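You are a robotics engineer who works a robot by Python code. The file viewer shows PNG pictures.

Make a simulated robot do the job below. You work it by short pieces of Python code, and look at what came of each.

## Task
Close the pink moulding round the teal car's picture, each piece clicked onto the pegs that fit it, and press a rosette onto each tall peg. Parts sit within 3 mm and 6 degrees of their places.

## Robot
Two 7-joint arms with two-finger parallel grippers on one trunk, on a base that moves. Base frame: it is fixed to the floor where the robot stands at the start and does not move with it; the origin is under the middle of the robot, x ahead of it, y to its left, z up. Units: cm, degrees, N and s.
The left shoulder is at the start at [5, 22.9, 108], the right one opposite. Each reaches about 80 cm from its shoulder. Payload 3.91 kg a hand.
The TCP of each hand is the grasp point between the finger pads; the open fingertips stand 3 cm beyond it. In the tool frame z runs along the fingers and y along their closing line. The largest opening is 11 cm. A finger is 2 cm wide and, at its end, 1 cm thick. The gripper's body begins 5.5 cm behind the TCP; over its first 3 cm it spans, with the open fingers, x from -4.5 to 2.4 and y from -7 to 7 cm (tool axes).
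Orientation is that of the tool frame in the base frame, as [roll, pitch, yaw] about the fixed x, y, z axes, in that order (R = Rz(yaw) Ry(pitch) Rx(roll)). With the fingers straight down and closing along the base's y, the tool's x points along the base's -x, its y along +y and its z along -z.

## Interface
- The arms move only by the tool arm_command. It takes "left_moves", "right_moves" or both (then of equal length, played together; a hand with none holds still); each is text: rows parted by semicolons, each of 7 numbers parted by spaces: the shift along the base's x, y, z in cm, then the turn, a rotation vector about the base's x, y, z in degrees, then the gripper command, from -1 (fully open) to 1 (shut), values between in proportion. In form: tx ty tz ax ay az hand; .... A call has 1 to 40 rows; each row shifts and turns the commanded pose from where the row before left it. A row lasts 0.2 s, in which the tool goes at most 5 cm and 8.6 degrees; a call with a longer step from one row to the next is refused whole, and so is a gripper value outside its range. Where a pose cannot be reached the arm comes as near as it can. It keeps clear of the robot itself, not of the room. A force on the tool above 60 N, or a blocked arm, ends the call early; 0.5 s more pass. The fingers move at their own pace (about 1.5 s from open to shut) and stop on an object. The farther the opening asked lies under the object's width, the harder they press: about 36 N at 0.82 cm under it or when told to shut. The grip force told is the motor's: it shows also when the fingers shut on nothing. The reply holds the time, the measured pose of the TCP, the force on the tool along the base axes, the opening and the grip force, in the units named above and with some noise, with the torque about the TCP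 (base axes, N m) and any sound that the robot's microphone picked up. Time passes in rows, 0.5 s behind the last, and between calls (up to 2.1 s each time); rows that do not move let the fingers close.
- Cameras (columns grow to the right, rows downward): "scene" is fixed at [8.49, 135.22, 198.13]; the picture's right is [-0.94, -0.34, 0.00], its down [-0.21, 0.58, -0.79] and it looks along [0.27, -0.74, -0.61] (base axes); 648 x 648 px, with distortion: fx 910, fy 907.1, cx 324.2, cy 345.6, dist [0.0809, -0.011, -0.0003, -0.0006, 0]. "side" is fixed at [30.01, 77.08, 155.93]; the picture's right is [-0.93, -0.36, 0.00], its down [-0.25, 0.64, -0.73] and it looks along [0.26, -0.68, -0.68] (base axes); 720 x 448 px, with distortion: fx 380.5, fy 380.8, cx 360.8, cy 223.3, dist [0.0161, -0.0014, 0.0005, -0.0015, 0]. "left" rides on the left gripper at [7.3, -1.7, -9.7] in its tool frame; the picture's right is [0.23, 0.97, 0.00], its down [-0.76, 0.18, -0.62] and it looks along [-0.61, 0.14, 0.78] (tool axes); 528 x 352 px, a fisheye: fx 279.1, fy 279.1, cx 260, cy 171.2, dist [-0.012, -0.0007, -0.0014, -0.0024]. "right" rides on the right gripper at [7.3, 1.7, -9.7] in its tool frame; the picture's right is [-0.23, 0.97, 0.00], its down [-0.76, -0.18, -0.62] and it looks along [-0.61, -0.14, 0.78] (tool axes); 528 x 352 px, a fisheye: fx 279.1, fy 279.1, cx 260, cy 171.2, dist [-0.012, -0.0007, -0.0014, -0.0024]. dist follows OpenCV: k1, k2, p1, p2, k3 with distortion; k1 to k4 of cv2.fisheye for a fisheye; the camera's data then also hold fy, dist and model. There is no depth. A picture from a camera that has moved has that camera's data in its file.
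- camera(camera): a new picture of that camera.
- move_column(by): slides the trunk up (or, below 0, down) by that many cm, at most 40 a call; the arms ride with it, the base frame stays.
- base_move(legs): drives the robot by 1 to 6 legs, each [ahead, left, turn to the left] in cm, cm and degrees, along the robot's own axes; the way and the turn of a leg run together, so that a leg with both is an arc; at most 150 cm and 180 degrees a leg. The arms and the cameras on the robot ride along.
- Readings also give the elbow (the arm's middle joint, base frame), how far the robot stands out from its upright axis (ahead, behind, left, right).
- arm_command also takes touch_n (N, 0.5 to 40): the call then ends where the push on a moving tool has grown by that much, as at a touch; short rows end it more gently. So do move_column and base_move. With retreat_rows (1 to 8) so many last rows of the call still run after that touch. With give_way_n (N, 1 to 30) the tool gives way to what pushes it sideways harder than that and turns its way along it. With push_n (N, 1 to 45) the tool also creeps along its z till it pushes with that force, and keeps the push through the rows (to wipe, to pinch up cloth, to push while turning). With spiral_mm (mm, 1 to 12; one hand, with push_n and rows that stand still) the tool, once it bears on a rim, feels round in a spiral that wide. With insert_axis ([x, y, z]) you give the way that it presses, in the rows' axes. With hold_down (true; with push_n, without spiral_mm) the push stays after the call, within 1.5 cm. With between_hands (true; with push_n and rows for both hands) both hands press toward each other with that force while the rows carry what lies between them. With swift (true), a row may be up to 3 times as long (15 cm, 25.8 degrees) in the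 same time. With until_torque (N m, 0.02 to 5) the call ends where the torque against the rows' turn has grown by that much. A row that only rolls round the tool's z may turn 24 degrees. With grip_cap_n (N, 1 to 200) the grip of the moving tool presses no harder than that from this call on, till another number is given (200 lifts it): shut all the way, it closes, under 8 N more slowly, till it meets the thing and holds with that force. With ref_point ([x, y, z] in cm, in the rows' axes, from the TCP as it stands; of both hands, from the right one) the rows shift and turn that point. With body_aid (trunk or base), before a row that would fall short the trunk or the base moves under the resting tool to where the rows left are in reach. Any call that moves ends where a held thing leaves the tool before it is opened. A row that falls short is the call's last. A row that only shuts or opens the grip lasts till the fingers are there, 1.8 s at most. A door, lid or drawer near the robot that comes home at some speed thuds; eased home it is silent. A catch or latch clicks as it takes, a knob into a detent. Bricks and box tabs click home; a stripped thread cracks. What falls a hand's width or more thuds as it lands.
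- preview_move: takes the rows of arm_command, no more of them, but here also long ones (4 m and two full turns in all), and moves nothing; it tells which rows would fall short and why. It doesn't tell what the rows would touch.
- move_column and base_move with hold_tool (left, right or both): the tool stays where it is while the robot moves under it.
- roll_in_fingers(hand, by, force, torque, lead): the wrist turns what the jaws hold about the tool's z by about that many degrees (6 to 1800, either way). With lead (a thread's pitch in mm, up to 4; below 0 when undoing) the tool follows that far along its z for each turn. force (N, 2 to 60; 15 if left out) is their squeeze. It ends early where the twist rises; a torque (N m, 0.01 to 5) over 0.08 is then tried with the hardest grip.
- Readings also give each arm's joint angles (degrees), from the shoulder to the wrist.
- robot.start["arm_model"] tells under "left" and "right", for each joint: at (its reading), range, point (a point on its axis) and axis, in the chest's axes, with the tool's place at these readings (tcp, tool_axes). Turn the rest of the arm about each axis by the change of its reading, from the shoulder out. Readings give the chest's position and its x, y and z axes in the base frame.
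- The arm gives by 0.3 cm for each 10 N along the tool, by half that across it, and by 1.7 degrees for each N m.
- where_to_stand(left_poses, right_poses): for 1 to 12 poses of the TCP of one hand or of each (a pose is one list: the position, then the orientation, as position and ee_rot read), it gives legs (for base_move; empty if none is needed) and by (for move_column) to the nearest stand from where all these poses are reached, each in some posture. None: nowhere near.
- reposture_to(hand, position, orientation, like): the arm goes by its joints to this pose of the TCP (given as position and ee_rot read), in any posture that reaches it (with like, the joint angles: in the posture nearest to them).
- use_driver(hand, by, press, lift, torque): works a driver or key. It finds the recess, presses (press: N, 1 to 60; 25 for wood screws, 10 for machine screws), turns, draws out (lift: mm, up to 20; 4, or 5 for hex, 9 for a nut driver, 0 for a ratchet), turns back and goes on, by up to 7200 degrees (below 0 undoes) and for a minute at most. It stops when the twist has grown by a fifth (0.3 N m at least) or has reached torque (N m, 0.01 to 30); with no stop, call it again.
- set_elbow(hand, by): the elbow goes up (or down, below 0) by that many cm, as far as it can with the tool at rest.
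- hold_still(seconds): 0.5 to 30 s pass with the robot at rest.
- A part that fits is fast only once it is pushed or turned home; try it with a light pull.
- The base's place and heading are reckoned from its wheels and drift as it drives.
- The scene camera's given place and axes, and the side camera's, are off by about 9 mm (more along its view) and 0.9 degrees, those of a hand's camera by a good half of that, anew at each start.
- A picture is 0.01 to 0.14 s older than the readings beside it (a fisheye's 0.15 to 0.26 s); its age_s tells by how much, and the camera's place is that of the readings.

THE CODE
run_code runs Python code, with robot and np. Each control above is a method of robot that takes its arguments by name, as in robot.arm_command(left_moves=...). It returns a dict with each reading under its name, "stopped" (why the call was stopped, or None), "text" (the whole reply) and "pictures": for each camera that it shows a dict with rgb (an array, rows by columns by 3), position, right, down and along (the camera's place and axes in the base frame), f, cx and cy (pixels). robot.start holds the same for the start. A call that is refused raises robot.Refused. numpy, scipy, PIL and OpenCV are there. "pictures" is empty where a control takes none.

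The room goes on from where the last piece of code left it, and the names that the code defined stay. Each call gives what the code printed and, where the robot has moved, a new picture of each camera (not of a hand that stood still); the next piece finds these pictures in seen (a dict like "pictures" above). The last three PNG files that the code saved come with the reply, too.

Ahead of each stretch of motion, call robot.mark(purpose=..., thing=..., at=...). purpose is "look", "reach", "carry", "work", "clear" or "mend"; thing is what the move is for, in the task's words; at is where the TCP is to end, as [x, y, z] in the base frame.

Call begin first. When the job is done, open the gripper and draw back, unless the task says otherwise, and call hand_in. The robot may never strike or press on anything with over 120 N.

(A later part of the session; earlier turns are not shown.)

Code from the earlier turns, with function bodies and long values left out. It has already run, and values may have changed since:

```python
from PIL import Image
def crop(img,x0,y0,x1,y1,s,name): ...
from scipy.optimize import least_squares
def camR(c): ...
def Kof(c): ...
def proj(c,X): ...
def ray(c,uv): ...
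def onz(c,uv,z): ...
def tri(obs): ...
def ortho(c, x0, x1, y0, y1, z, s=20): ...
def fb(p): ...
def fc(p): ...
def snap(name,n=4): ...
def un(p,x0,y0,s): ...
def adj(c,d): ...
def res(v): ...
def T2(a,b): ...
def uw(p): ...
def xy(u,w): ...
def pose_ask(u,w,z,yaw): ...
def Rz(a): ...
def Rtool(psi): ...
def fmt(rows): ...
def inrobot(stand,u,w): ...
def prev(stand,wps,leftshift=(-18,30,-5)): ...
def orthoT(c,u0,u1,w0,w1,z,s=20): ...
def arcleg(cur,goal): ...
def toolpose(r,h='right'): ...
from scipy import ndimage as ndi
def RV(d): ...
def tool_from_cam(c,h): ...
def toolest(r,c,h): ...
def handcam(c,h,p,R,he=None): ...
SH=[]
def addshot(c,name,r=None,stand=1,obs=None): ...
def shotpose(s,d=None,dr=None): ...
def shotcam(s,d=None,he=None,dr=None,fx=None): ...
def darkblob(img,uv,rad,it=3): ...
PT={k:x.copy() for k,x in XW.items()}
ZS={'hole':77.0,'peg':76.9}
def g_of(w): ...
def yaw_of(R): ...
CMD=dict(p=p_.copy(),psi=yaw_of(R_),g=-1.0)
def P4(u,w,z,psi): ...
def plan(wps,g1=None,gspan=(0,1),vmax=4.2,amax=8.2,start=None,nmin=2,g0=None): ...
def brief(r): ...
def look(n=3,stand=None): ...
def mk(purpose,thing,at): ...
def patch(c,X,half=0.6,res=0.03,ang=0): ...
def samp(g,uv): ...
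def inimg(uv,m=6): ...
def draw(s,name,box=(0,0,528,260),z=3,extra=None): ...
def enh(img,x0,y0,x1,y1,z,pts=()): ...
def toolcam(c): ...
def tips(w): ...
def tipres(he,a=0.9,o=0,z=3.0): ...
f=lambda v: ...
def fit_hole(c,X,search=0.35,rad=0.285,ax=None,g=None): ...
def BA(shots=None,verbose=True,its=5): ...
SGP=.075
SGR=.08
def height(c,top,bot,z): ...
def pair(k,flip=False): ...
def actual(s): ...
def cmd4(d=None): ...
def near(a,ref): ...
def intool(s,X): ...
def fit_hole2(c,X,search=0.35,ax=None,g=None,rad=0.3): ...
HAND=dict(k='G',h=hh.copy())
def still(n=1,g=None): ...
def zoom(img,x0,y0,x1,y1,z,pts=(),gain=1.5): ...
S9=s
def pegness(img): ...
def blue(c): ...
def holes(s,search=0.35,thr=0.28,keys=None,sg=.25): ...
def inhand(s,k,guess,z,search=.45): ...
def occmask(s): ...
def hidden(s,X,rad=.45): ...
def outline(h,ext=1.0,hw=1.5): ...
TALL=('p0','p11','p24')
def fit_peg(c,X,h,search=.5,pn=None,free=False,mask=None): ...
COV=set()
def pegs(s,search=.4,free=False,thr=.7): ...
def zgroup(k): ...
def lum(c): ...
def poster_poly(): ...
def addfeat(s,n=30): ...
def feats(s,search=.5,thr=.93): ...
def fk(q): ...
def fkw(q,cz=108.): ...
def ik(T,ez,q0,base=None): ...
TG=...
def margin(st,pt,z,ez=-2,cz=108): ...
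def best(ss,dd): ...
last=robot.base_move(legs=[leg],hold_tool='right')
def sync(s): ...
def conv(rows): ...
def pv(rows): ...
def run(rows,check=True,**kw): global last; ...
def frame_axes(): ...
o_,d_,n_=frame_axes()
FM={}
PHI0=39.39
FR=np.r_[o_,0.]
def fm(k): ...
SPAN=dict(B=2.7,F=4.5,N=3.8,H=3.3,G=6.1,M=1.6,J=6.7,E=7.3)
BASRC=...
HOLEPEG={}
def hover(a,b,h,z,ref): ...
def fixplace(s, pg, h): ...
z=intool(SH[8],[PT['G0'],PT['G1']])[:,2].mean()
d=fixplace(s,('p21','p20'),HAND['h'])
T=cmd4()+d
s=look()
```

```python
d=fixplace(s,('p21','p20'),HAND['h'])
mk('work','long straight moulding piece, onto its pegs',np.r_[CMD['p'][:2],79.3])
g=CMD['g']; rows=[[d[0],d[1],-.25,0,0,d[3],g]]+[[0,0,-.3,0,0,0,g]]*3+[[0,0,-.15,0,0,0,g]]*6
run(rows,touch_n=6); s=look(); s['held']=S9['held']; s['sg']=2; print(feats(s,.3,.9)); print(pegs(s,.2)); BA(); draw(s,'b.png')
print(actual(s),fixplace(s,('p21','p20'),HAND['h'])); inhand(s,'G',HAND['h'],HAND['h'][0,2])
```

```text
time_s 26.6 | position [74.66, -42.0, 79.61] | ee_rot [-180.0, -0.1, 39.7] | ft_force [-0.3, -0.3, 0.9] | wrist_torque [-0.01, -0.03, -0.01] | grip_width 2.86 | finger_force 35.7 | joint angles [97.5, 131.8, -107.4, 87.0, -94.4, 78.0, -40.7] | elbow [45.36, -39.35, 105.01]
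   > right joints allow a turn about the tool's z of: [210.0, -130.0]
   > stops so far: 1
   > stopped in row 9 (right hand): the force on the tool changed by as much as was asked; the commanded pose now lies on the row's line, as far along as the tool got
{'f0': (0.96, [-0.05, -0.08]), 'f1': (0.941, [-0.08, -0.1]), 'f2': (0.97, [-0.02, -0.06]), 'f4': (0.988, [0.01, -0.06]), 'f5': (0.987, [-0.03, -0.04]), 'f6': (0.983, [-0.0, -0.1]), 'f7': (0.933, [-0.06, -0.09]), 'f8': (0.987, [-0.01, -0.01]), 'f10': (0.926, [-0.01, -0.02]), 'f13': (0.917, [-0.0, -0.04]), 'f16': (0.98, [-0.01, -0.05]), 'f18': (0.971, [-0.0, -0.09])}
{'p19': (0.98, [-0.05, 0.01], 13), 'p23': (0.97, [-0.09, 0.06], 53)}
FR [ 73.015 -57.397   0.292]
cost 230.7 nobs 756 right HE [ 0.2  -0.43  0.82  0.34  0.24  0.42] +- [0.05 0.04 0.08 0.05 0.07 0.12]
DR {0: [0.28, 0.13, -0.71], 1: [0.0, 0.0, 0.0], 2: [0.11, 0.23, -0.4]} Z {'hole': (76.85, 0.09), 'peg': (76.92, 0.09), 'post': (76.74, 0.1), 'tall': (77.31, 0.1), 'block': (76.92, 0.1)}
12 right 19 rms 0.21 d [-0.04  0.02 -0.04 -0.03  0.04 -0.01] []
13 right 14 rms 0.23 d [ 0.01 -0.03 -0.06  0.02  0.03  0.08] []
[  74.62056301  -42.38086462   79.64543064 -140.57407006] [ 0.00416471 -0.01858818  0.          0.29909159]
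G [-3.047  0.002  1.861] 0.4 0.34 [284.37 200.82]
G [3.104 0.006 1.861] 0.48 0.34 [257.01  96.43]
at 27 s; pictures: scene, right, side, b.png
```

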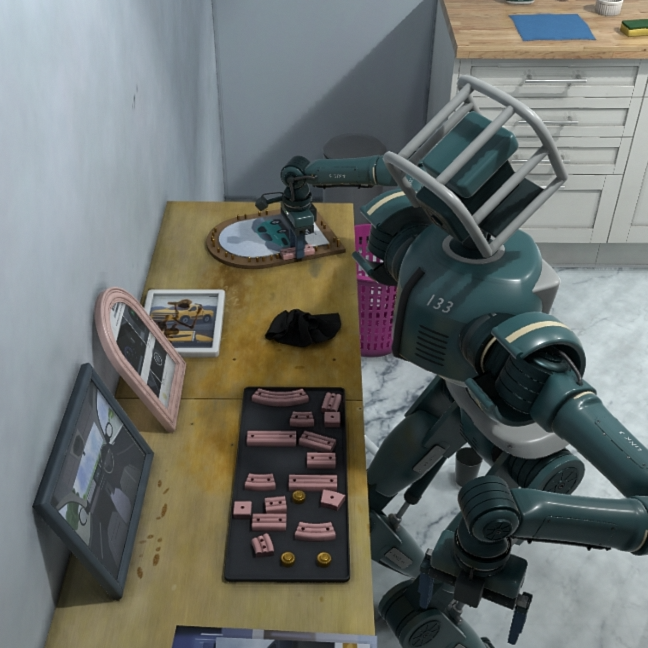

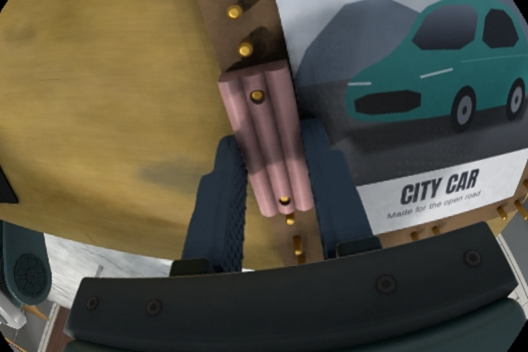

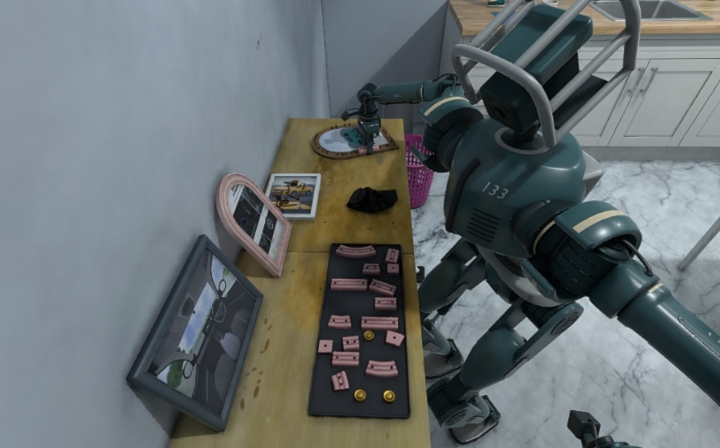

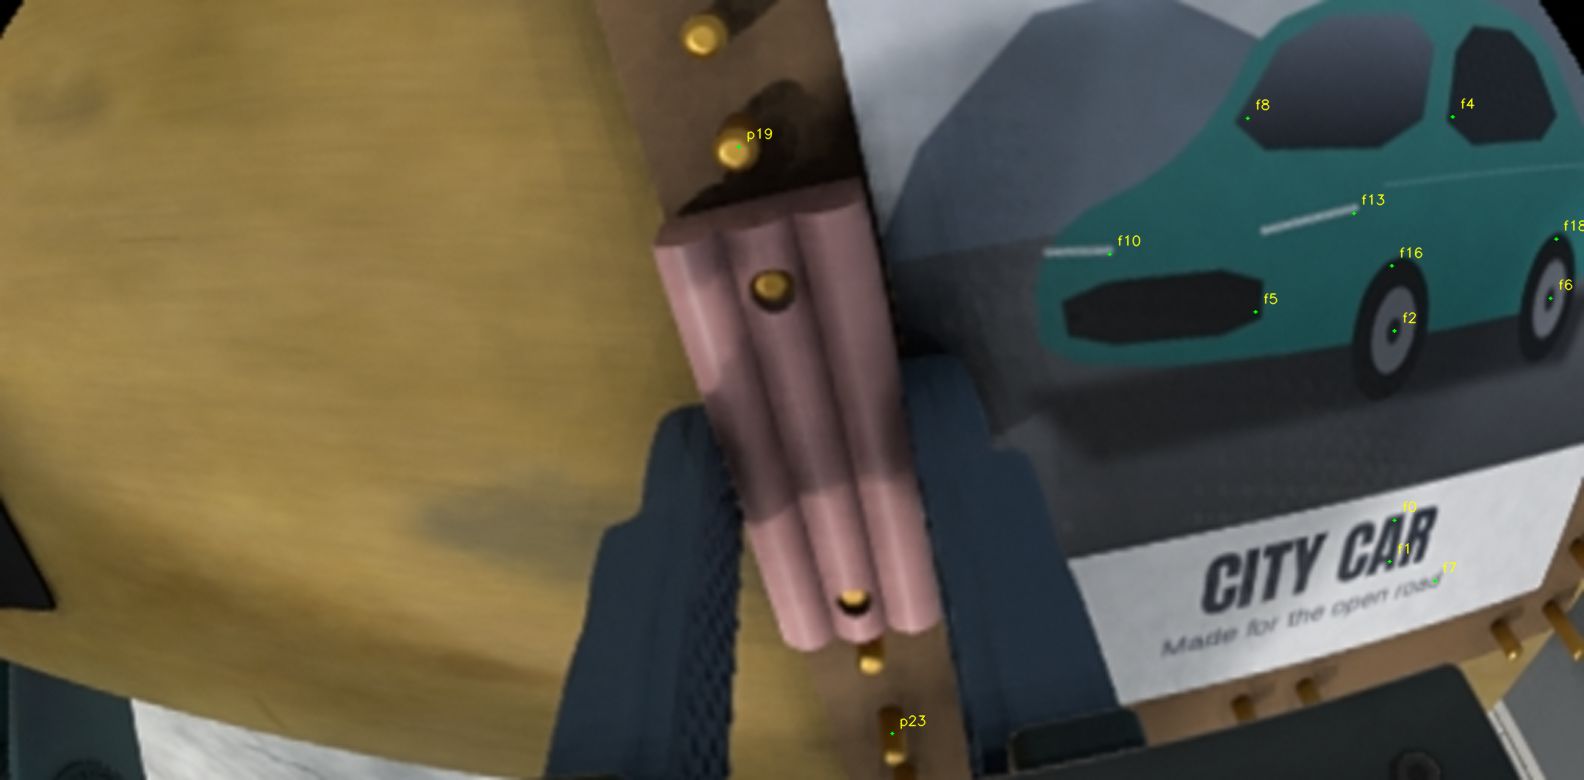

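```python
sync(s)
run(still(5),check=False,push_n=12)
s=look(); s['held']=S9['held']; s['sg']=2; feats(s,.4,.9); pegs(s,.3); BA(); draw(s,'b.png')
print(actual(s)); inhand(s,'G',HAND['h'],HAND['h'][0,2])
p_,R_=shotpose(s); print('torque in tool',np.array(last['right_wrist_torque'])@R_)
```

```text
time_s 27.8 | position [74.66, -41.98, 79.6] | ee_rot [179.7, 0.1, 39.7] | ft_force [-3.9, -0.6, 11.9] | wrist_torque [-0.18, -0.02, -0.02] | grip_width 2.86 | finger_force 35.9 | joint angles [97.5, 131.6, -107.7, 87.0, -94.6, 77.6, -40.3] | elbow [45.31, -39.82, 104.93]
   > right_mean force: [-3.19, -0.25, 9.83]
   > right joints allow a turn about the tool's z of: [210.0, -130.0]
   > stops so far: 1
FR [ 73.015 -57.396   0.289]
cost 233.8 nobs 784 right HE [ 0.2  -0.43  0.82  0.35  0.24  0.42] +- [0.05 0.04 0.08 0.05 0.07 0.12]
DR {0: [0.28, 0.13, -0.71], 1: [0.0, 0.0, 0.0], 2: [0.1, 0.21, -0.39]} Z {'hole': (76.85, 0.09), 'peg': (76.92, 0.09), 'post': (76.74, 0.1), 'tall': (77.31, 0.1), 'block': (76.91, 0.09)}
13 right 14 rms 0.22 d [ 0.01 -0.03 -0.06  0.01  0.04  0.06] []
14 right 14 rms 0.12 d [ 0.01 -0.01 -0.04  0.06 -0.05  0.1 ] []
[  74.59534497  -42.37322367   79.63097391 -140.62801075]
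G [-3.051  0.003  1.861] 0.41 0.33 [284.4  200.87]
G [3.101 0.008 1.861] 0.49 0.34 [257.07  96.47]
torque in tool [-0.15183972 -0.0988321   0.01941434]
at 28 s; pictures: scene, side, b.png
```

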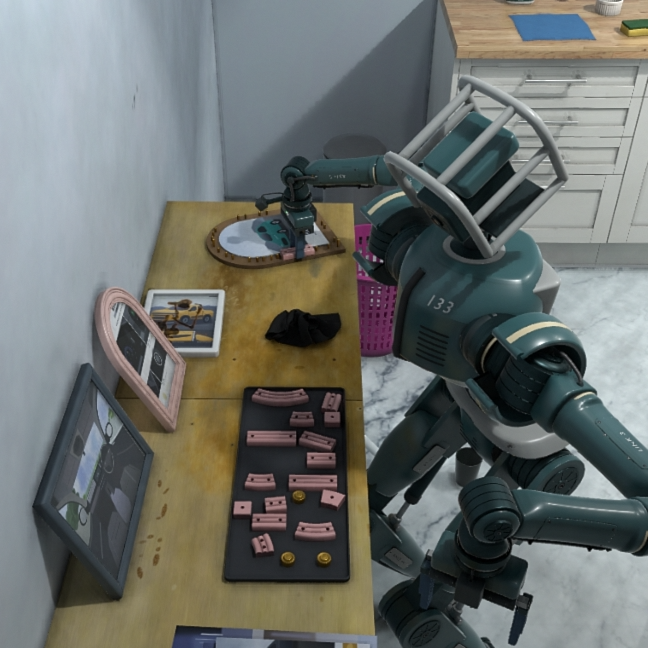

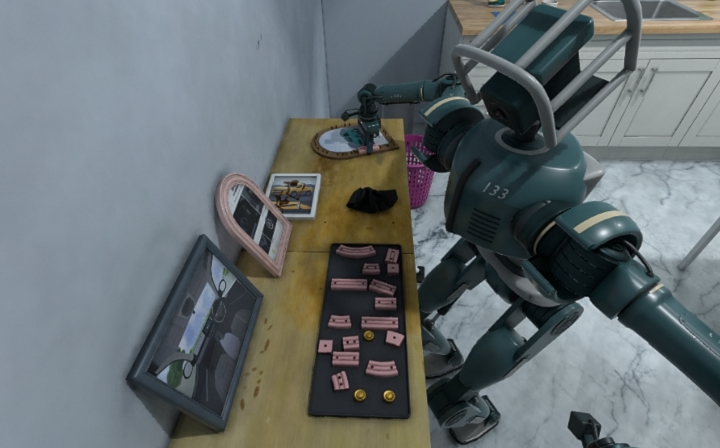

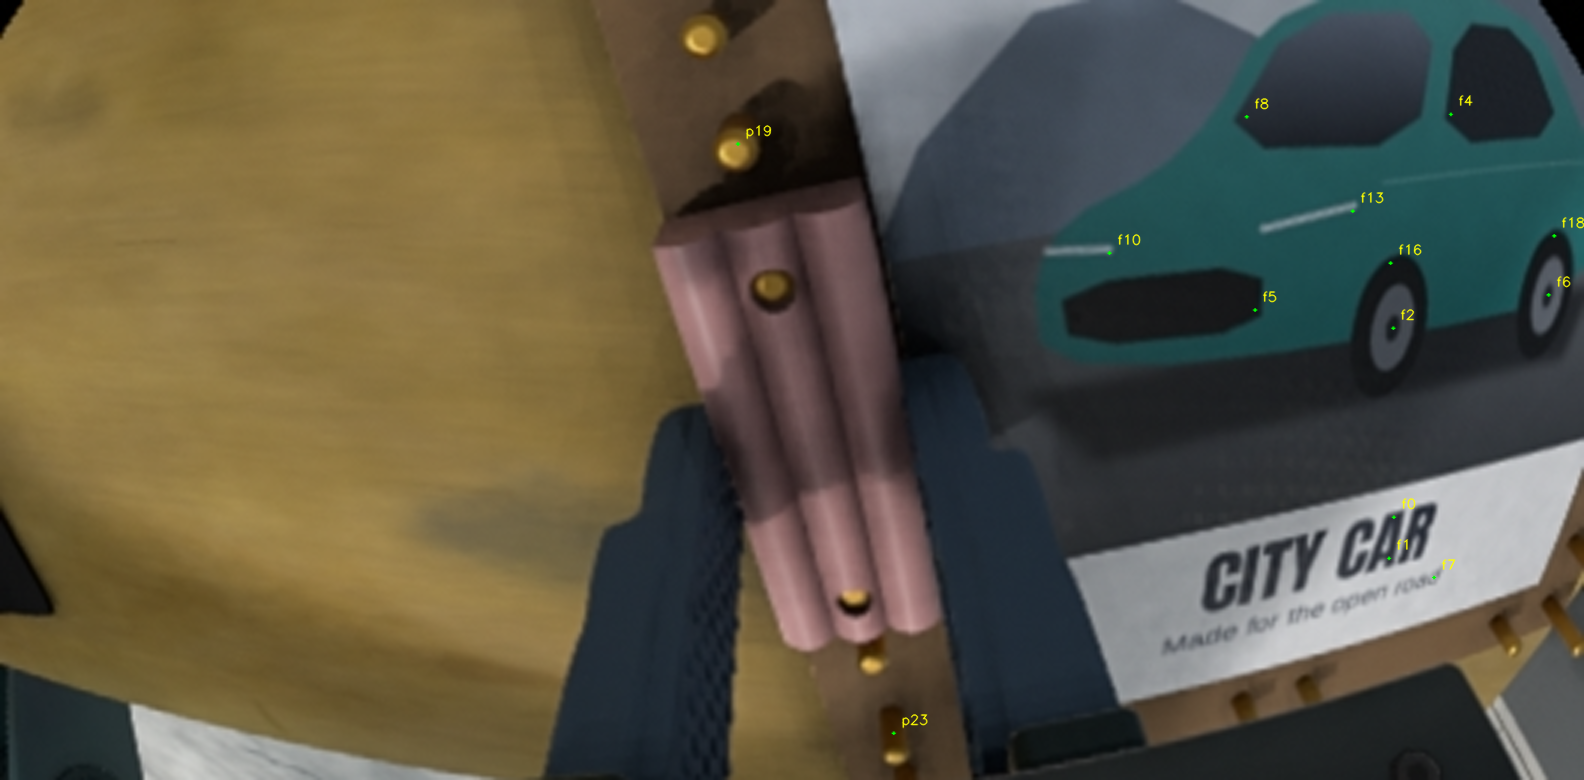

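```python
sync(s); CMD['p'][2]-=.35
mk('mend','long straight moulding piece, gripped higher',np.r_[CMD['p'][:2],80.0])
go=g_of(3.7)
run([[0,0,.35,0,0,0,1],[0,0,0,0,0,0,go],[0,0,.35,0,0,0,go]]+still(1,go),check=False)
s=look(); s['held']=(S9['held'][0],(2.2,3.8)); feats(s,.4,.9); pegs(s,.3); BA()
def placed(s,k,pg,z):
    c=shotcam(s); g=blue(c); obs=[]
    for j,q in enumerate(pg):
        X=np.r_[fm(q)[:2],z]
        if not inimg(proj(c,X)[0],9): continue
        uv,sc_,d,R_=fit_hole2(c,X,.45,g=g,rad=.32); obs.append((q,uv))
        zz=np.arange(76.8,79,.01); e=np.linalg.norm(proj(c,np.c_[np.tile(X[:2],(len(zz),1)),zz])-uv,axis=1)
        print(k,q,'score',round(sc_,2),'off',np.round(d,2),'z if over the peg',round(zz[e.argmin()],2),'miss px',round(e.min(),1))
    return obs
ob=placed(s,'G',('p21','p20'),77.55); print(actual(s)); draw(s,'b.png',extra=[u for _,u in ob])
```

```text
time_s 29.0 | position [74.7, -42.3, 79.73] | ee_rot [-179.6, -0.1, 39.7] | ft_force [-0.2, 0.2, 0.0] | wrist_torque [0.0, -0.01, -0.01] | grip_width 3.68 | finger_force 0.0 | joint angles [97.2, 131.5, -107.2, 86.6, -93.8, 78.1, -40.9] | elbow [45.5, -39.61, 105.29]
   > right joints allow a turn about the tool's z of: [210.0, -130.0]
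   > stops so far: 1
FR [ 73.007 -57.387   0.287]
cost 244.0 nobs 812 right HE [ 0.21 -0.43  0.82  0.34  0.23  0.42] +- [0.05 0.04 0.08 0.05 0.07 0.12]
DR {0: [0.28, 0.13, -0.7], 1: [0.0, 0.0, 0.0], 2: [0.11, 0.24, -0.39]} Z {'hole': (76.86, 0.09), 'peg': (76.95, 0.09), 'post': (76.77, 0.1), 'tall': (77.34, 0.1), 'block': (76.92, 0.09)}
14 right 14 rms 0.11 d [-0.   -0.04 -0.01  0.08 -0.04  0.1 ] []
15 right 14 rms 0.2 d [ 0.03  0.09 -0.11 -0.02  0.    0.01] []
G p21 score 0.43 off [-0.19 -0.07] z if over the peg 77.75 miss px 0.7
G p20 score 0.47 off [-0.05 -0.01] z if over the peg 77.66 miss px 0.3
[  74.66899437  -42.40868969   79.72663602 -140.69913283]
at 29 s; pictures: scene, right, side, b.png
```

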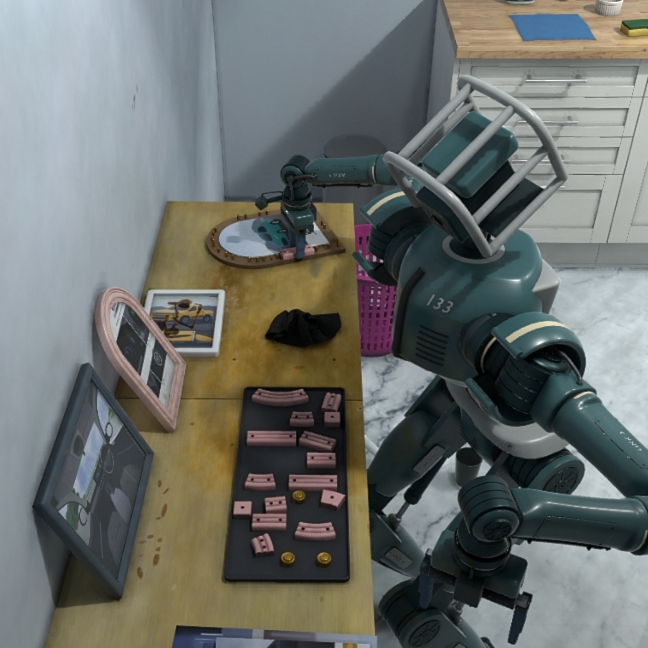

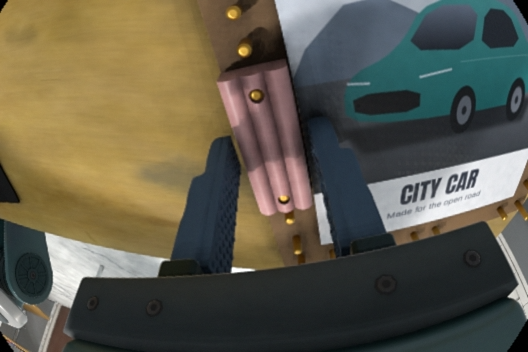

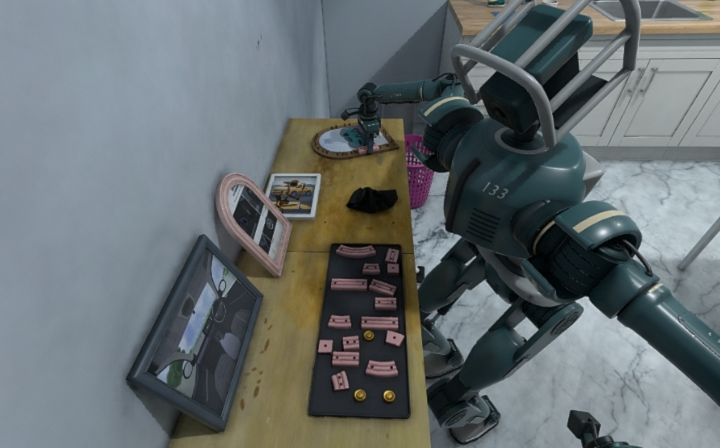

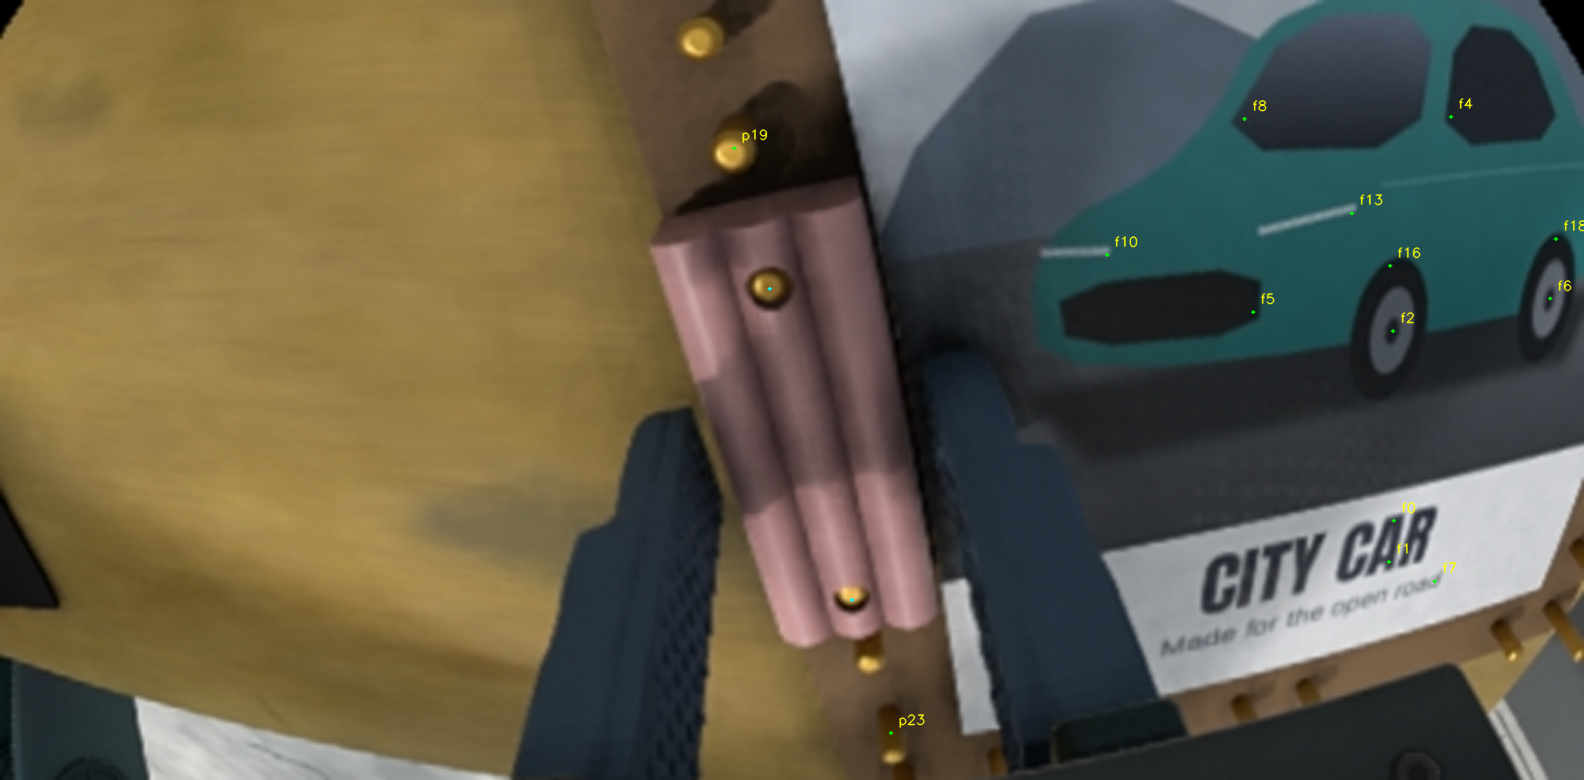

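```python
sync(s)
run([[0,0,.38,0,0,0,go],[0,0,0,0,0,0,1]],check=False)
mk('work','long straight moulding piece, pressed home',np.r_[CMD['p'][:2],79.9])
run(still(8),check=False,push_n=20)
s=look(); s['held']=(S9['held'][0],(2.2,3.8)); s['sg']=2; feats(s,.4,.9); pegs(s,.3); BA()
ob=placed(s,'G',('p21','p20'),77.6); print(actual(s)); draw(s,'b.png',extra=[u for _,u in ob])
def wrench(s):
    p_,R_=shotpose(s); F=np.array(last['right_ft_force'])@R_; M=np.array(last['right_wrist_torque'])@R_*100
    print('F tool',np.round(F,1),'contact at x,y',np.round([(3*F[0]-M[1])/F[2],(M[0]+3*F[1])/F[2]],2))
wrench(s)
```

```text
time_s 29.8 | position [74.85, -42.1, 80.17] | ee_rot [-179.7, -0.1, 40.0] | ft_force [0.2, -0.2, 0.3] | wrist_torque [0.02, -0.01, 0.03] | grip_width 2.87 | finger_force 36.0 | joint angles [96.7, 131.6, -106.3, 87.0, -93.6, 78.5, -41.0] | elbow [45.45, -39.69, 105.26]
   > right joints allow a turn about the tool's z of: [210.0, -130.0]
   > stops so far: 1
time_s 31.5 | position [74.61, -42.13, 80.01] | ee_rot [179.8, -0.3, 40.1] | ft_force [-1.3, -1.1, 20.7] | wrist_torque [-0.09, -0.02, 0.04] | grip_width 2.87 | finger_force 35.9 | joint angles [96.7, 131.6, -107.0, 86.9, -93.7, 77.7, -41.0] | elbow [45.4, -39.66, 105.3]
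   > right_mean force: [-2.3, -0.78, 16.97]
   > right joints allow a turn about the tool's z of: [210.0, -130.0]
   > heard: snap
   > stops so far: 1
FR [ 73.007 -57.386   0.284]
cost 254.2 nobs 840 right HE [ 0.2  -0.43  0.82  0.34  0.23  0.42] +- [0.05 0.04 0.08 0.05 0.07 0.12]
DR {0: [0.28, 0.13, -0.7], 1: [0.0, 0.0, 0.0], 2: [0.11, 0.25, -0.39]} Z {'hole': (76.85, 0.09), 'peg': (76.95, 0.09), 'post': (76.76, 0.1), 'tall': (77.34, 0.1), 'block': (76.92, 0.09)}
15 right 14 rms 0.22 d [ 0.03  0.09 -0.11 -0.02  0.    0.  ] []
16 right 14 rms 0.24 d [ 0.04  0.03  0.03 -0.03  0.02  0.04] []
G p21 score 0.44 off [-0.05 -0.02] z if over the peg 77.65 miss px 0.2
G p20 score 0.5 off [-0.01 -0.01] z if over the peg 77.63 miss px 0.0
[  74.56991909  -42.4206408    80.06126021 -140.31189265]
F tool [ -1.6   0.1 -20.7] contact at x,y [0.03 0.38]
at 32 s; pictures: scene, right, side, b.png
```

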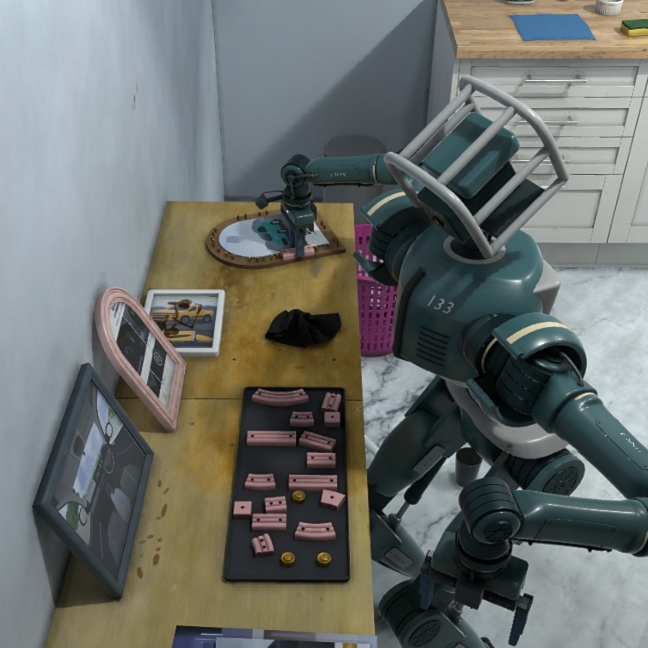

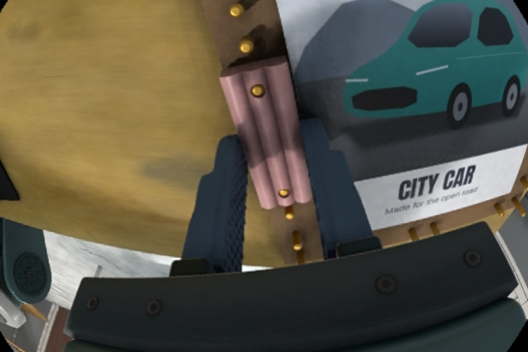

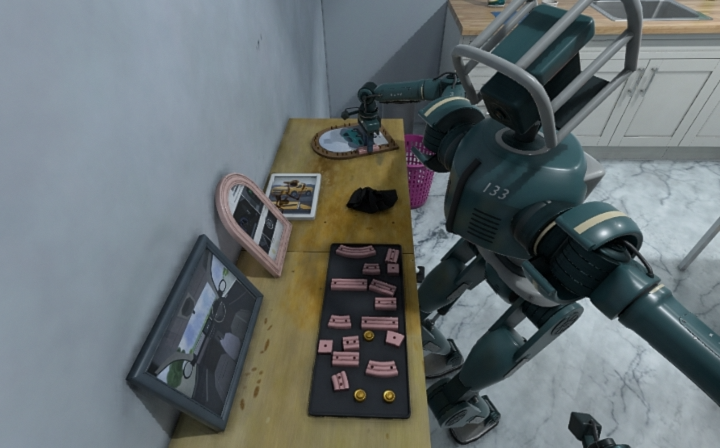

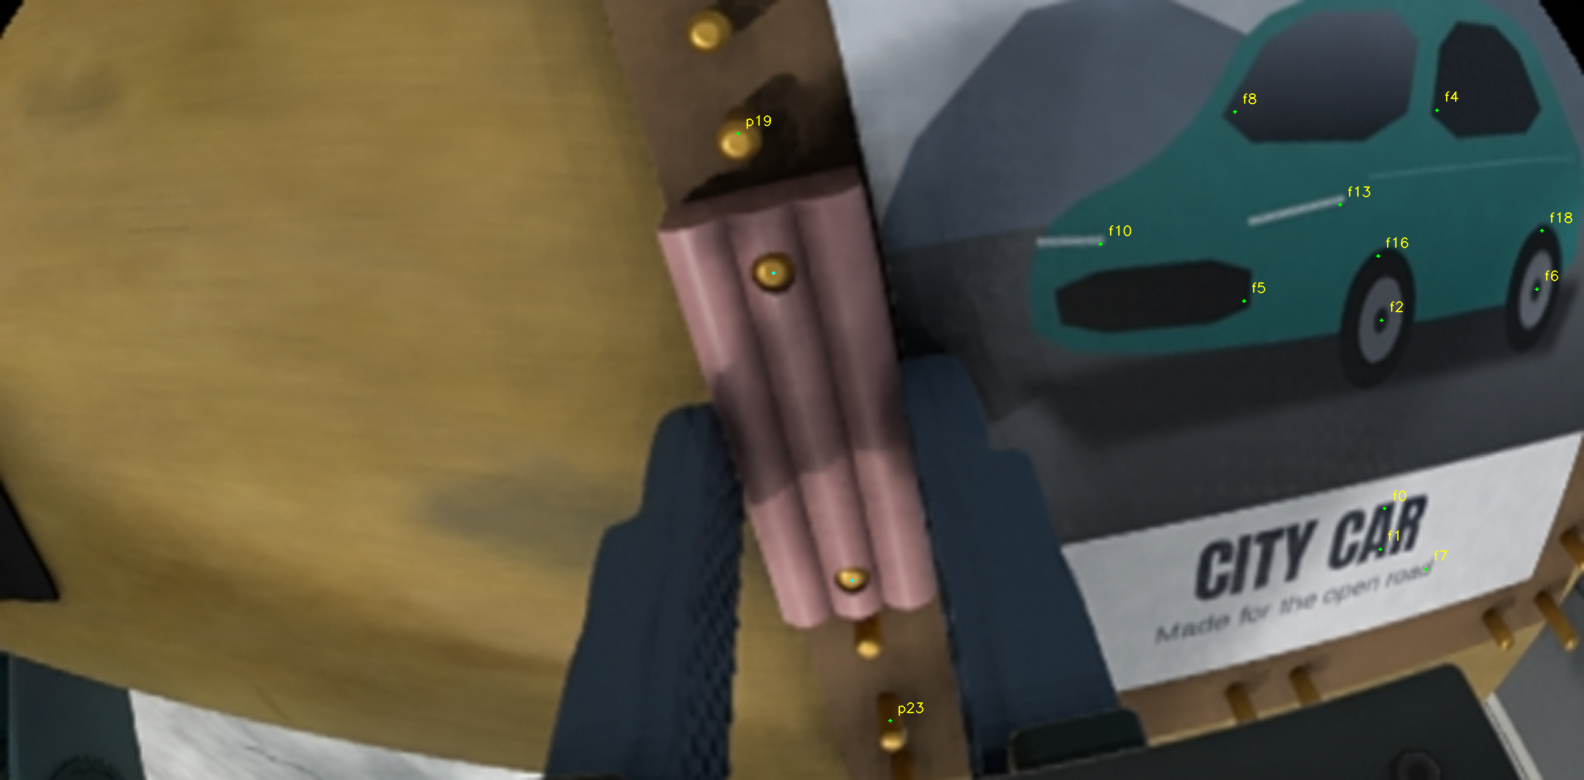

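```python
ZSEAT=77.64; zp=actual(s)[2]
mk('work','long straight moulding piece, light pull',np.r_[CMD['p'][:2],80.2])
run([[0,0,.45,0,0,0,1],[0,0,.35,0,0,0,1]]+still(3),check=False)
s=look(); s['held']=(S9['held'][0],(2.2,3.8)); s['sg']=2; feats(s,.4,.9); pegs(s,.3); BA()
ob=placed(s,'G',('p21','p20'),77.6); print(actual(s)); wrench(s)
```

```text
time_s 32.6 | position [74.62, -42.13, 80.01] | ee_rot [-180.0, -0.2, 40.0] | ft_force [-2.7, 0.0, 1.3] | wrist_torque [-0.06, -0.06, 0.0] | grip_width 2.87 | finger_force 36.1 | joint angles [96.3, 131.7, -106.7, 87.2, -93.6, 77.7, -40.8] | elbow [45.29, -39.89, 105.33]
   > right_mean force: [-3.16, 0.58, 1.75]
   > right joints allow a turn about the tool's z of: [210.0, -130.0]
   > stops so far: 1
FR [ 73.007 -57.386   0.283]
cost 255.3 nobs 868 right HE [ 0.21 -0.43  0.82  0.34  0.22  0.42] +- [0.05 0.04 0.08 0.05 0.07 0.12]
DR {0: [0.28, 0.13, -0.71], 1: [0.0, 0.0, 0.0], 2: [0.11, 0.25, -0.39]} Z {'hole': (76.86, 0.09), 'peg': (76.95, 0.09), 'post': (76.76, 0.1), 'tall': (77.34, 0.1), 'block': (76.92, 0.09)}
16 right 14 rms 0.24 d [ 0.04  0.03  0.03 -0.02  0.02  0.05] []
17 right 14 rms 0.08 d [-0.01 -0.04 -0.02 -0.05  0.01 -0.03] []
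G p21 score 0.44 off [-0.05 -0.01] z if over the peg 77.65 miss px 0.4
G p20 score 0.49 off [0.01 0.  ] z if over the peg 77.59 miss px 0.0
[  74.59526722  -42.40933165   80.0734827  -140.41066413]
F tool [-2.1 -1.7 -1.3] contact at x,y [ 5.38 10.41]
at 33 s; pictures: scene, side
```

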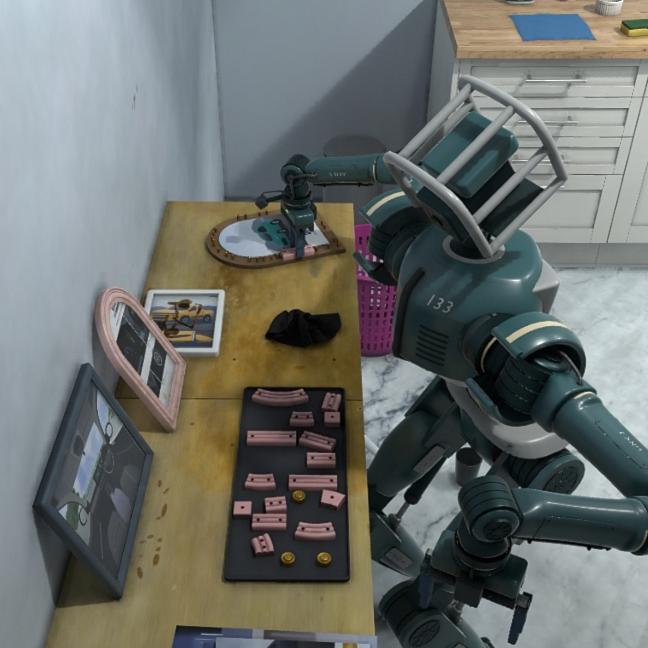

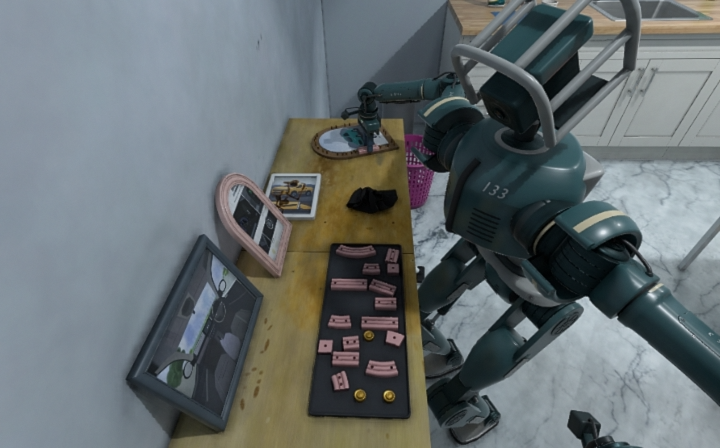

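```python
run([[0,0,.22,0,0,0,1]]+still(3),check=False)
s=look(); s['held']=(S9['held'][0],(2.2,3.8)); s['sg']=2; feats(s,.4,.9); pegs(s,.3); BA()
ob=placed(s,'G',('p21','p20'),77.6); print(actual(s)); wrench(s)
```

```text
time_s 33.5 | position [74.7, -42.18, 80.05] | ee_rot [-179.9, 0.0, 39.7] | ft_force [-2.6, 0.6, -0.9] | wrist_torque [0.0, 0.0, -0.03] | grip_width 2.87 | finger_force 36.1 | joint angles [96.1, 131.6, -106.4, 87.3, -93.4, 77.9, -40.6] | elbow [45.13, -39.52, 105.47]
   > right_mean force: [-1.78, 0.66, 0.17]
   > right joints allow a turn about the tool's z of: [210.0, -130.0]
   > stops so far: 1
FR [ 73.006 -57.384   0.283]
cost 260.9 nobs 898 right HE [ 0.21 -0.43  0.82  0.34  0.22  0.41] +- [0.05 0.04 0.08 0.05 0.07 0.12]
DR {0: [0.28, 0.13, -0.7], 1: [0.0, 0.0, 0.0], 2: [0.1, 0.23, -0.38]} Z {'hole': (76.86, 0.09), 'peg': (76.95, 0.09), 'post': (76.76, 0.1), 'tall': (77.34, 0.1), 'block': (76.92, 0.09)}
17 right 14 rms 0.08 d [-0.01 -0.04 -0.02 -0.04  0.02 -0.04] []
18 right 15 rms 0.12 d [-0.01  0.   -0.07 -0.1  -0.12  0.19] []
G p21 score 0.44 off [-0.06 -0.02] z if over the peg 77.67 miss px 0.4
G p20 score 0.5 off [0. 0.] z if over the peg 77.6 miss px 0.1
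[  74.60107438  -42.40183297   80.10014689 -140.41549641]
F tool [-1.6 -2.1  0.9] contact at x,y [-5.43 -7.09]
at 34 s; pictures: scene, side
```

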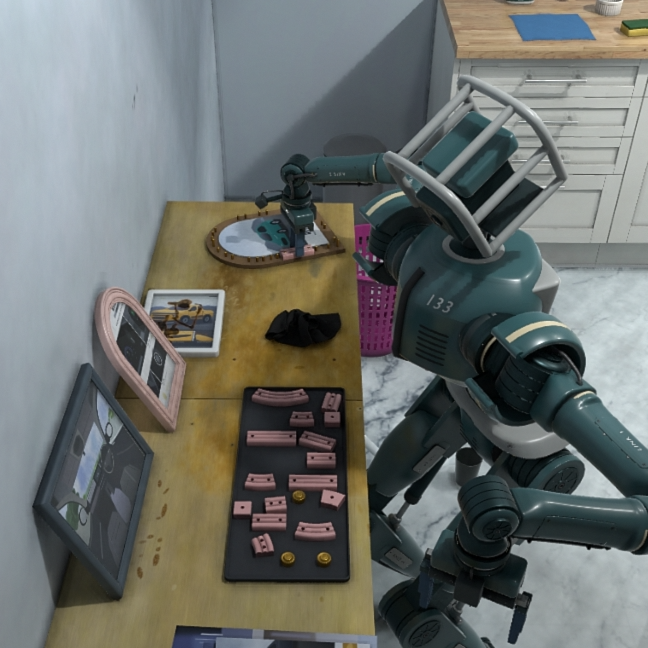

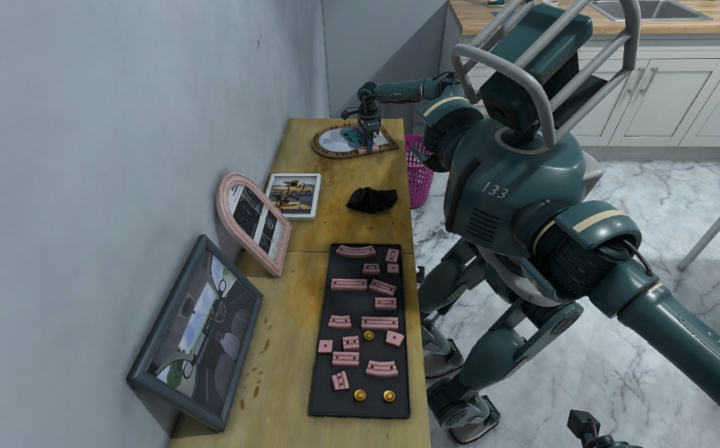

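```python
run([[0,0,.1,0,0,0,1]]*3+still(2),check=False)
s=look(); s['held']=(S9['held'][0],(2.2,3.8)); s['sg']=2; feats(s,.4,.9); pegs(s,.3)
import copy
def locate(s,sg=1):
    # pose of one picture against the fixed map
    ks=[k for k in s['obs'] if k in PT]; X=np.array([PT[k] for k in ks]); uv=np.array([s['obs'][k][0] for k in ks]); w=np.array([s['obs'][k][1] for k in ks])
    f=lambda d: np.r_[((proj(shotcam(s,d),X)-uv)/w[:,None]).ravel(),d[:3]/(SGP*sg*1.3),d[3:]/(SGR*sg*1.3)]
    so=least_squares(f,s['d'],loss='soft_l1',f_scale=2); s['d']=so.x; e=so.fun[:-6].reshape(-1,2)*w[:,None]
    print('located with',len(ks),'points, rms %.2f'%np.sqrt((e**2).sum(1).mean()),'d',np.round(so.x,2))
locate(s,4); SH.pop()
ob=placed(s,'G',('p21','p20'),77.6); print(actual(s)); wrench(s)
```

```text
time_s 34.6 | position [74.67, -42.28, 80.3] | ee_rot [-179.5, -0.1, 39.7] | ft_force [0.1, -0.3, -1.3] | wrist_torque [0.15, 0.11, -0.1] | grip_width 2.87 | finger_force 35.8 | joint angles [95.9, 131.6, -106.0, 87.2, -93.0, 78.4, -40.7] | elbow [45.17, -39.92, 105.47]
   > right_mean force: [0.31, -0.6, -2.04]
   > right joints allow a turn about the tool's z of: [210.0, -130.0]
   > stops so far: 1
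located with 16 points, rms 0.27 d [-0.06  0.04 -0.29 -0.59 -0.5   0.25]
G p21 score 0.44 off [-0.06 -0.02] z if over the peg 77.66 miss px 0.3
G p20 score 0.5 off [-0.01 -0.01] z if over the peg 77.63 miss px 0.1
[  74.57183828  -42.40809155   80.07131878 -140.35036911]
F tool [-0.1  0.3  1.3] contact at x,y [-1.07 14.91]
at 35 s; pictures: scene, side
```

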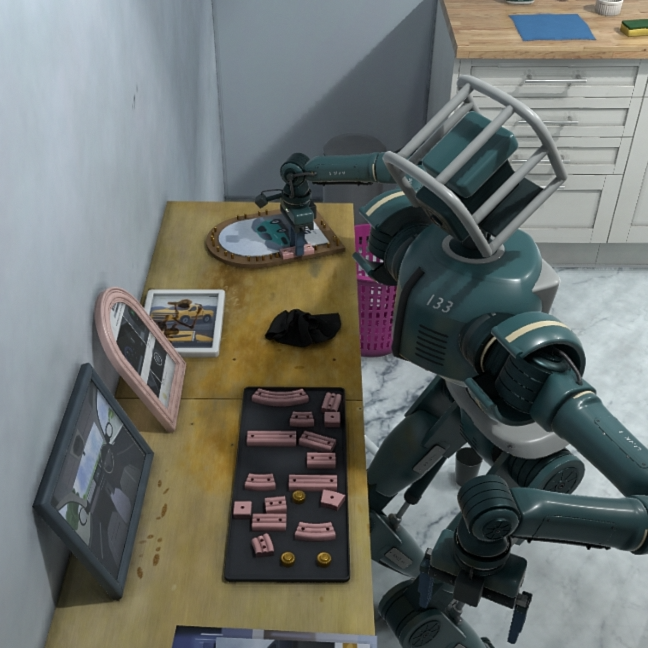

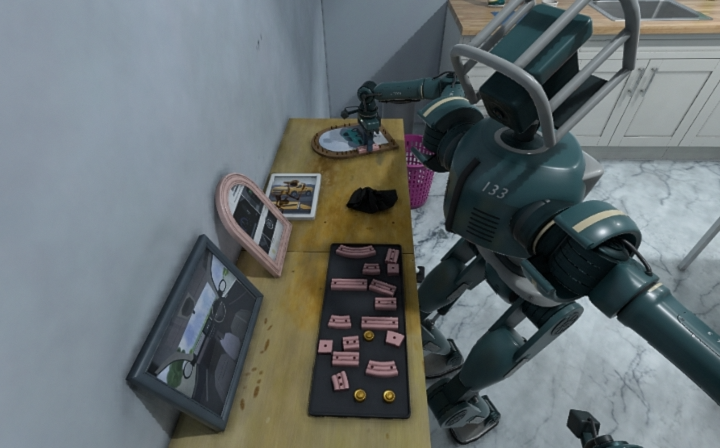

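```python
def edgepts(t,pts):
    # along each short segment (u0..u1 at w) find the tray/table boundary, return rays
    c=shotcam(t); g=ndi.spline_filter(c['rgb'][...,0].astype(float)); out=[]
    for w in pts:
        us=np.linspace(23.3,27.5,200); X=np.array([np.r_[xy(u,w),76.0] for u in us])
        if any(hidden(t,x,.1) for x in X[::20]): continue
        I=samp(g,proj(c,X)); lo=np.median(I[:30]); hi=np.median(I[-30:]); k=np.where(I<(lo+hi)/2)[0]
        if hi-lo>30 and len(k): out.append((w,us[k[-1]]))
    cu=uw(c['position']); return cu[0],c['position'][2],np.round(out,2).tolist()
for i in (2,4,5,6,7,8): print(i,edgepts(SH[i],[-8,-4,10,13,24,27]))
t=SH[8]; tc=toolcam(t['c']); g=blue(tc)
for y in(-1,0,1):
    for xs,z in[(np.linspace(3.6,4.6,101),3.03),(np.linspace(-3.6,-4.6,101),1.86)]:
        I=samp(g,proj(tc,np.c_[xs,np.full(101,y),np.full(101,z)])); k=np.argmin(np.diff(I[5:-5]))+5; print(y,round(xs[k],2),end='; ')
Image.fromarray(zoom(SH[7]['c']['rgb'],380,90,528,220,8,gain=2)).save('a.png')
```

```text
2 (np.float64(-7.893069037804601), np.float64(117.99043218189732), [[-8.0, 24.48], [-4.0, 24.55], [10.0, 24.9], [13.0, 24.99]])
4 (np.float64(14.80761899403035), np.float64(115.13547585877687), [[-8.0, 24.76], [-4.0, 24.82], [10.0, 24.88], [13.0, 25.14]])
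5 (np.float64(-0.7894990441196796), np.float64(118.03507228288777), [[-8.0, 24.52], [-4.0, 24.5], [10.0, 24.71], [24.0, 24.99], [27.0, 24.97]])
6 (np.float64(11.199537415678087), np.float64(98.0115439144989), [[-8.0, 24.52], [24.0, 24.88], [27.0, 24.95]])
7 (np.float64(11.44364713737167), np.float64(88.11196054050671), [[-8.0, 24.52], [24.0, 24.95]])
8 (np.float64(11.417133661877862), np.float64(87.62078981452858), [[-8.0, 24.57], [13.0, 24.84]])
-1 3.69; -1 -4.1; 0 3.68; 0 -4.09; 1 3.69; 1 -4.08;
at 35 s; pictures: a.png
```

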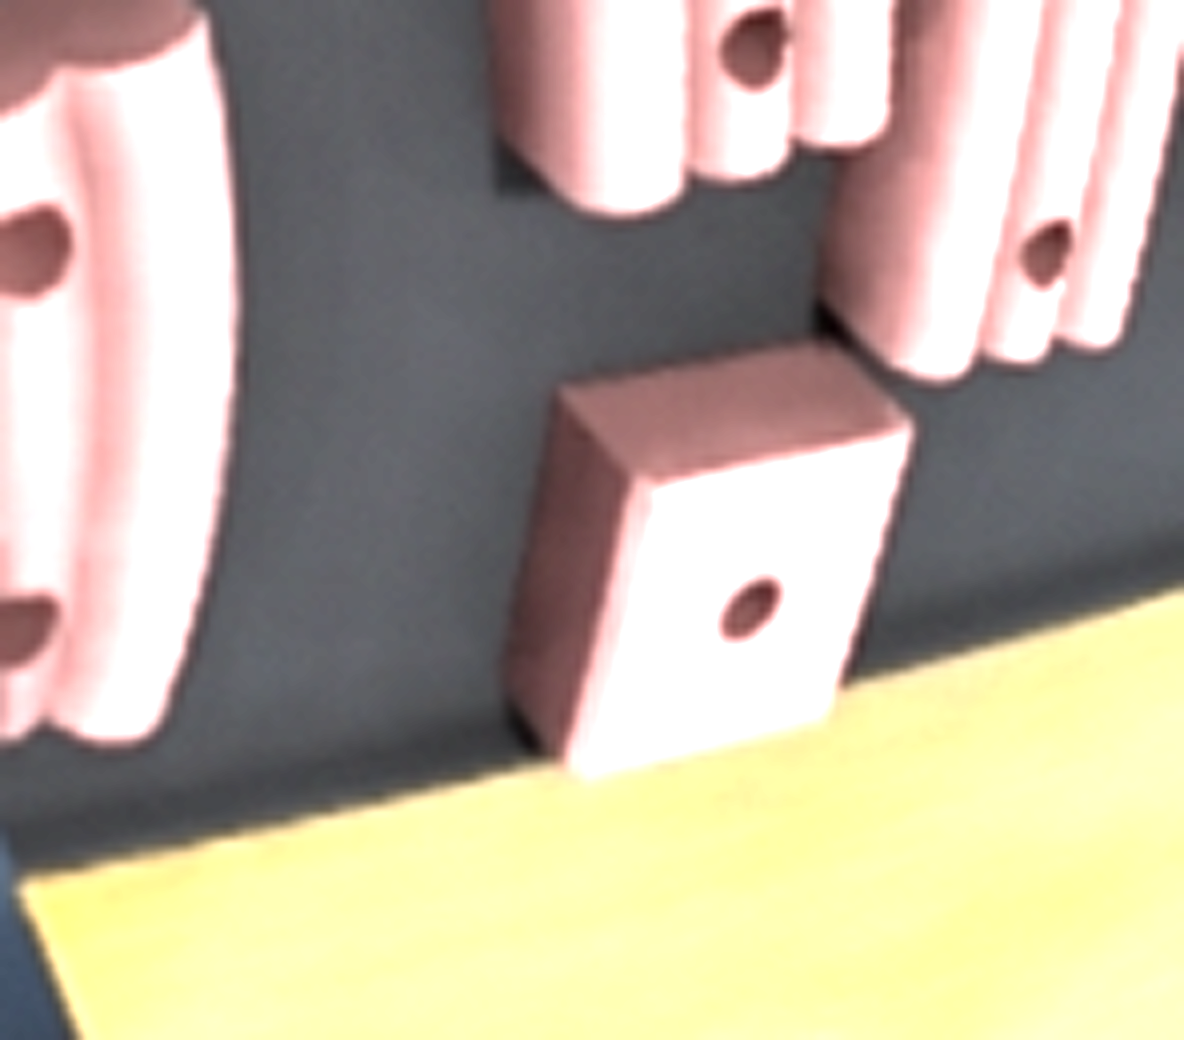

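```python
COV|={'p20','p21'}
def place_holes(k):
    for j,q in enumerate(TG[k]):
        n='h%s%d'%(k,j); PT[n]=np.r_[fm(q)[:2],ZS['fblock' if k in 'DKL' else 'fhole']]; HOLEPEG[n]=q; COV.add(q)
ZS['fhole']=77.63; ZS['fblock']=77.68; place_holes('G')
CMD['p']=np.array([74.62,-42.42,80.42]); CMD['psi']=-140.5; s['cmd']=dict(CMD)
go=g_of(4.0)
mk('clear','long straight moulding piece',np.r_[CMD['p'][:2],84])
run([[0,0,-.3,0,0,0,1],[0,0,0,0,0,0,go]],check=False)
Lu=uw(PT['L0']); T=P4(Lu[0]+1.3,Lu[1],82.6,-.6)
up=cmd4()+[0,0,4.5,0]
rows=plan([up,P4(23,-45,89,-115),P4(26,-10,89,-45),T+[0,0,2.5,0],T]); print(len(rows))
mk('reach','corner block',np.r_[T[:2],79.2])
run(rows+still(2)); s=look(); print(holes(s,.5)); BA(); draw(s,'b.png')
```

```text
time_s 35.3 | position [74.79, -42.16, 80.17] | ee_rot [-179.7, -0.2, 39.8] | ft_force [0.4, -0.7, 0.1] | wrist_torque [0.01, -0.01, 0.0] | grip_width 3.95 | finger_force 0.0 | joint angles [95.9, 131.4, -106.3, 87.0, -93.0, 78.1, -40.8] | elbow [45.45, -39.79, 105.39]
   > right joints allow a turn about the tool's z of: [210.0, -130.0]
   > stops so far: 1
26
time_s 41.0 | position [56.37, 38.94, 82.79] | ee_rot [-179.9, -0.1, -160.8] | ft_force [0.7, 0.2, -0.5] | wrist_torque [-0.03, 0.01, -0.02] | grip_width 3.95 | finger_force 0.1 | joint angles [83.6, 6.5, -93.5, 77.1, -95.2, 84.6, -85.5] | elbow [66.39, 10.88, 104.81]
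   > right_mean force: [0.0, 0.15, -0.08]
   > right joints allow a turn about the tool's z of: [260.0, -80.0]
   > stops so far: 1
{'E0': (0.63, [0.29, 0.01]), 'I0': (0.62, [0.29, 0.04]), 'I1': (0.6, [0.27, 0.05]), 'L0': (0.59, [0.31, 0.08]), 'M0': (0.62, [0.27, 0.09]), 'N0': (0.63, [0.28, 0.09]), 'Q0': (0.52, [0.28, 0.12])}
FR [ 72.953 -57.397   0.279]
cost 265.3 nobs 912 right HE [ 0.21 -0.44  0.83  0.34  0.22  0.48] +- [0.05 0.04 0.08 0.05 0.07 0.1 ]
DR {0: [0.27, 0.16, -0.7], 1: [0.0, 0.0, 0.0], 2: [-0.03, 0.09, -0.29]} Z {'hole': (76.88, 0.09), 'peg': (76.96, 0.09), 'post': (76.76, 0.1), 'tall': (77.35, 0.1), 'block': (76.94, 0.09), 'fhole': (77.63, 5.0), 'fblock': (77.68, 5.0)}
18 right 15 rms 0.12 d [-0.    0.01 -0.07 -0.1  -0.12  0.17] []
19 right 7 rms 0.09 d [-0.04 -0.01 -0.05 -0.01  0.01  0.01] []
at 41 s; pictures: scene, right, side, b.png
```

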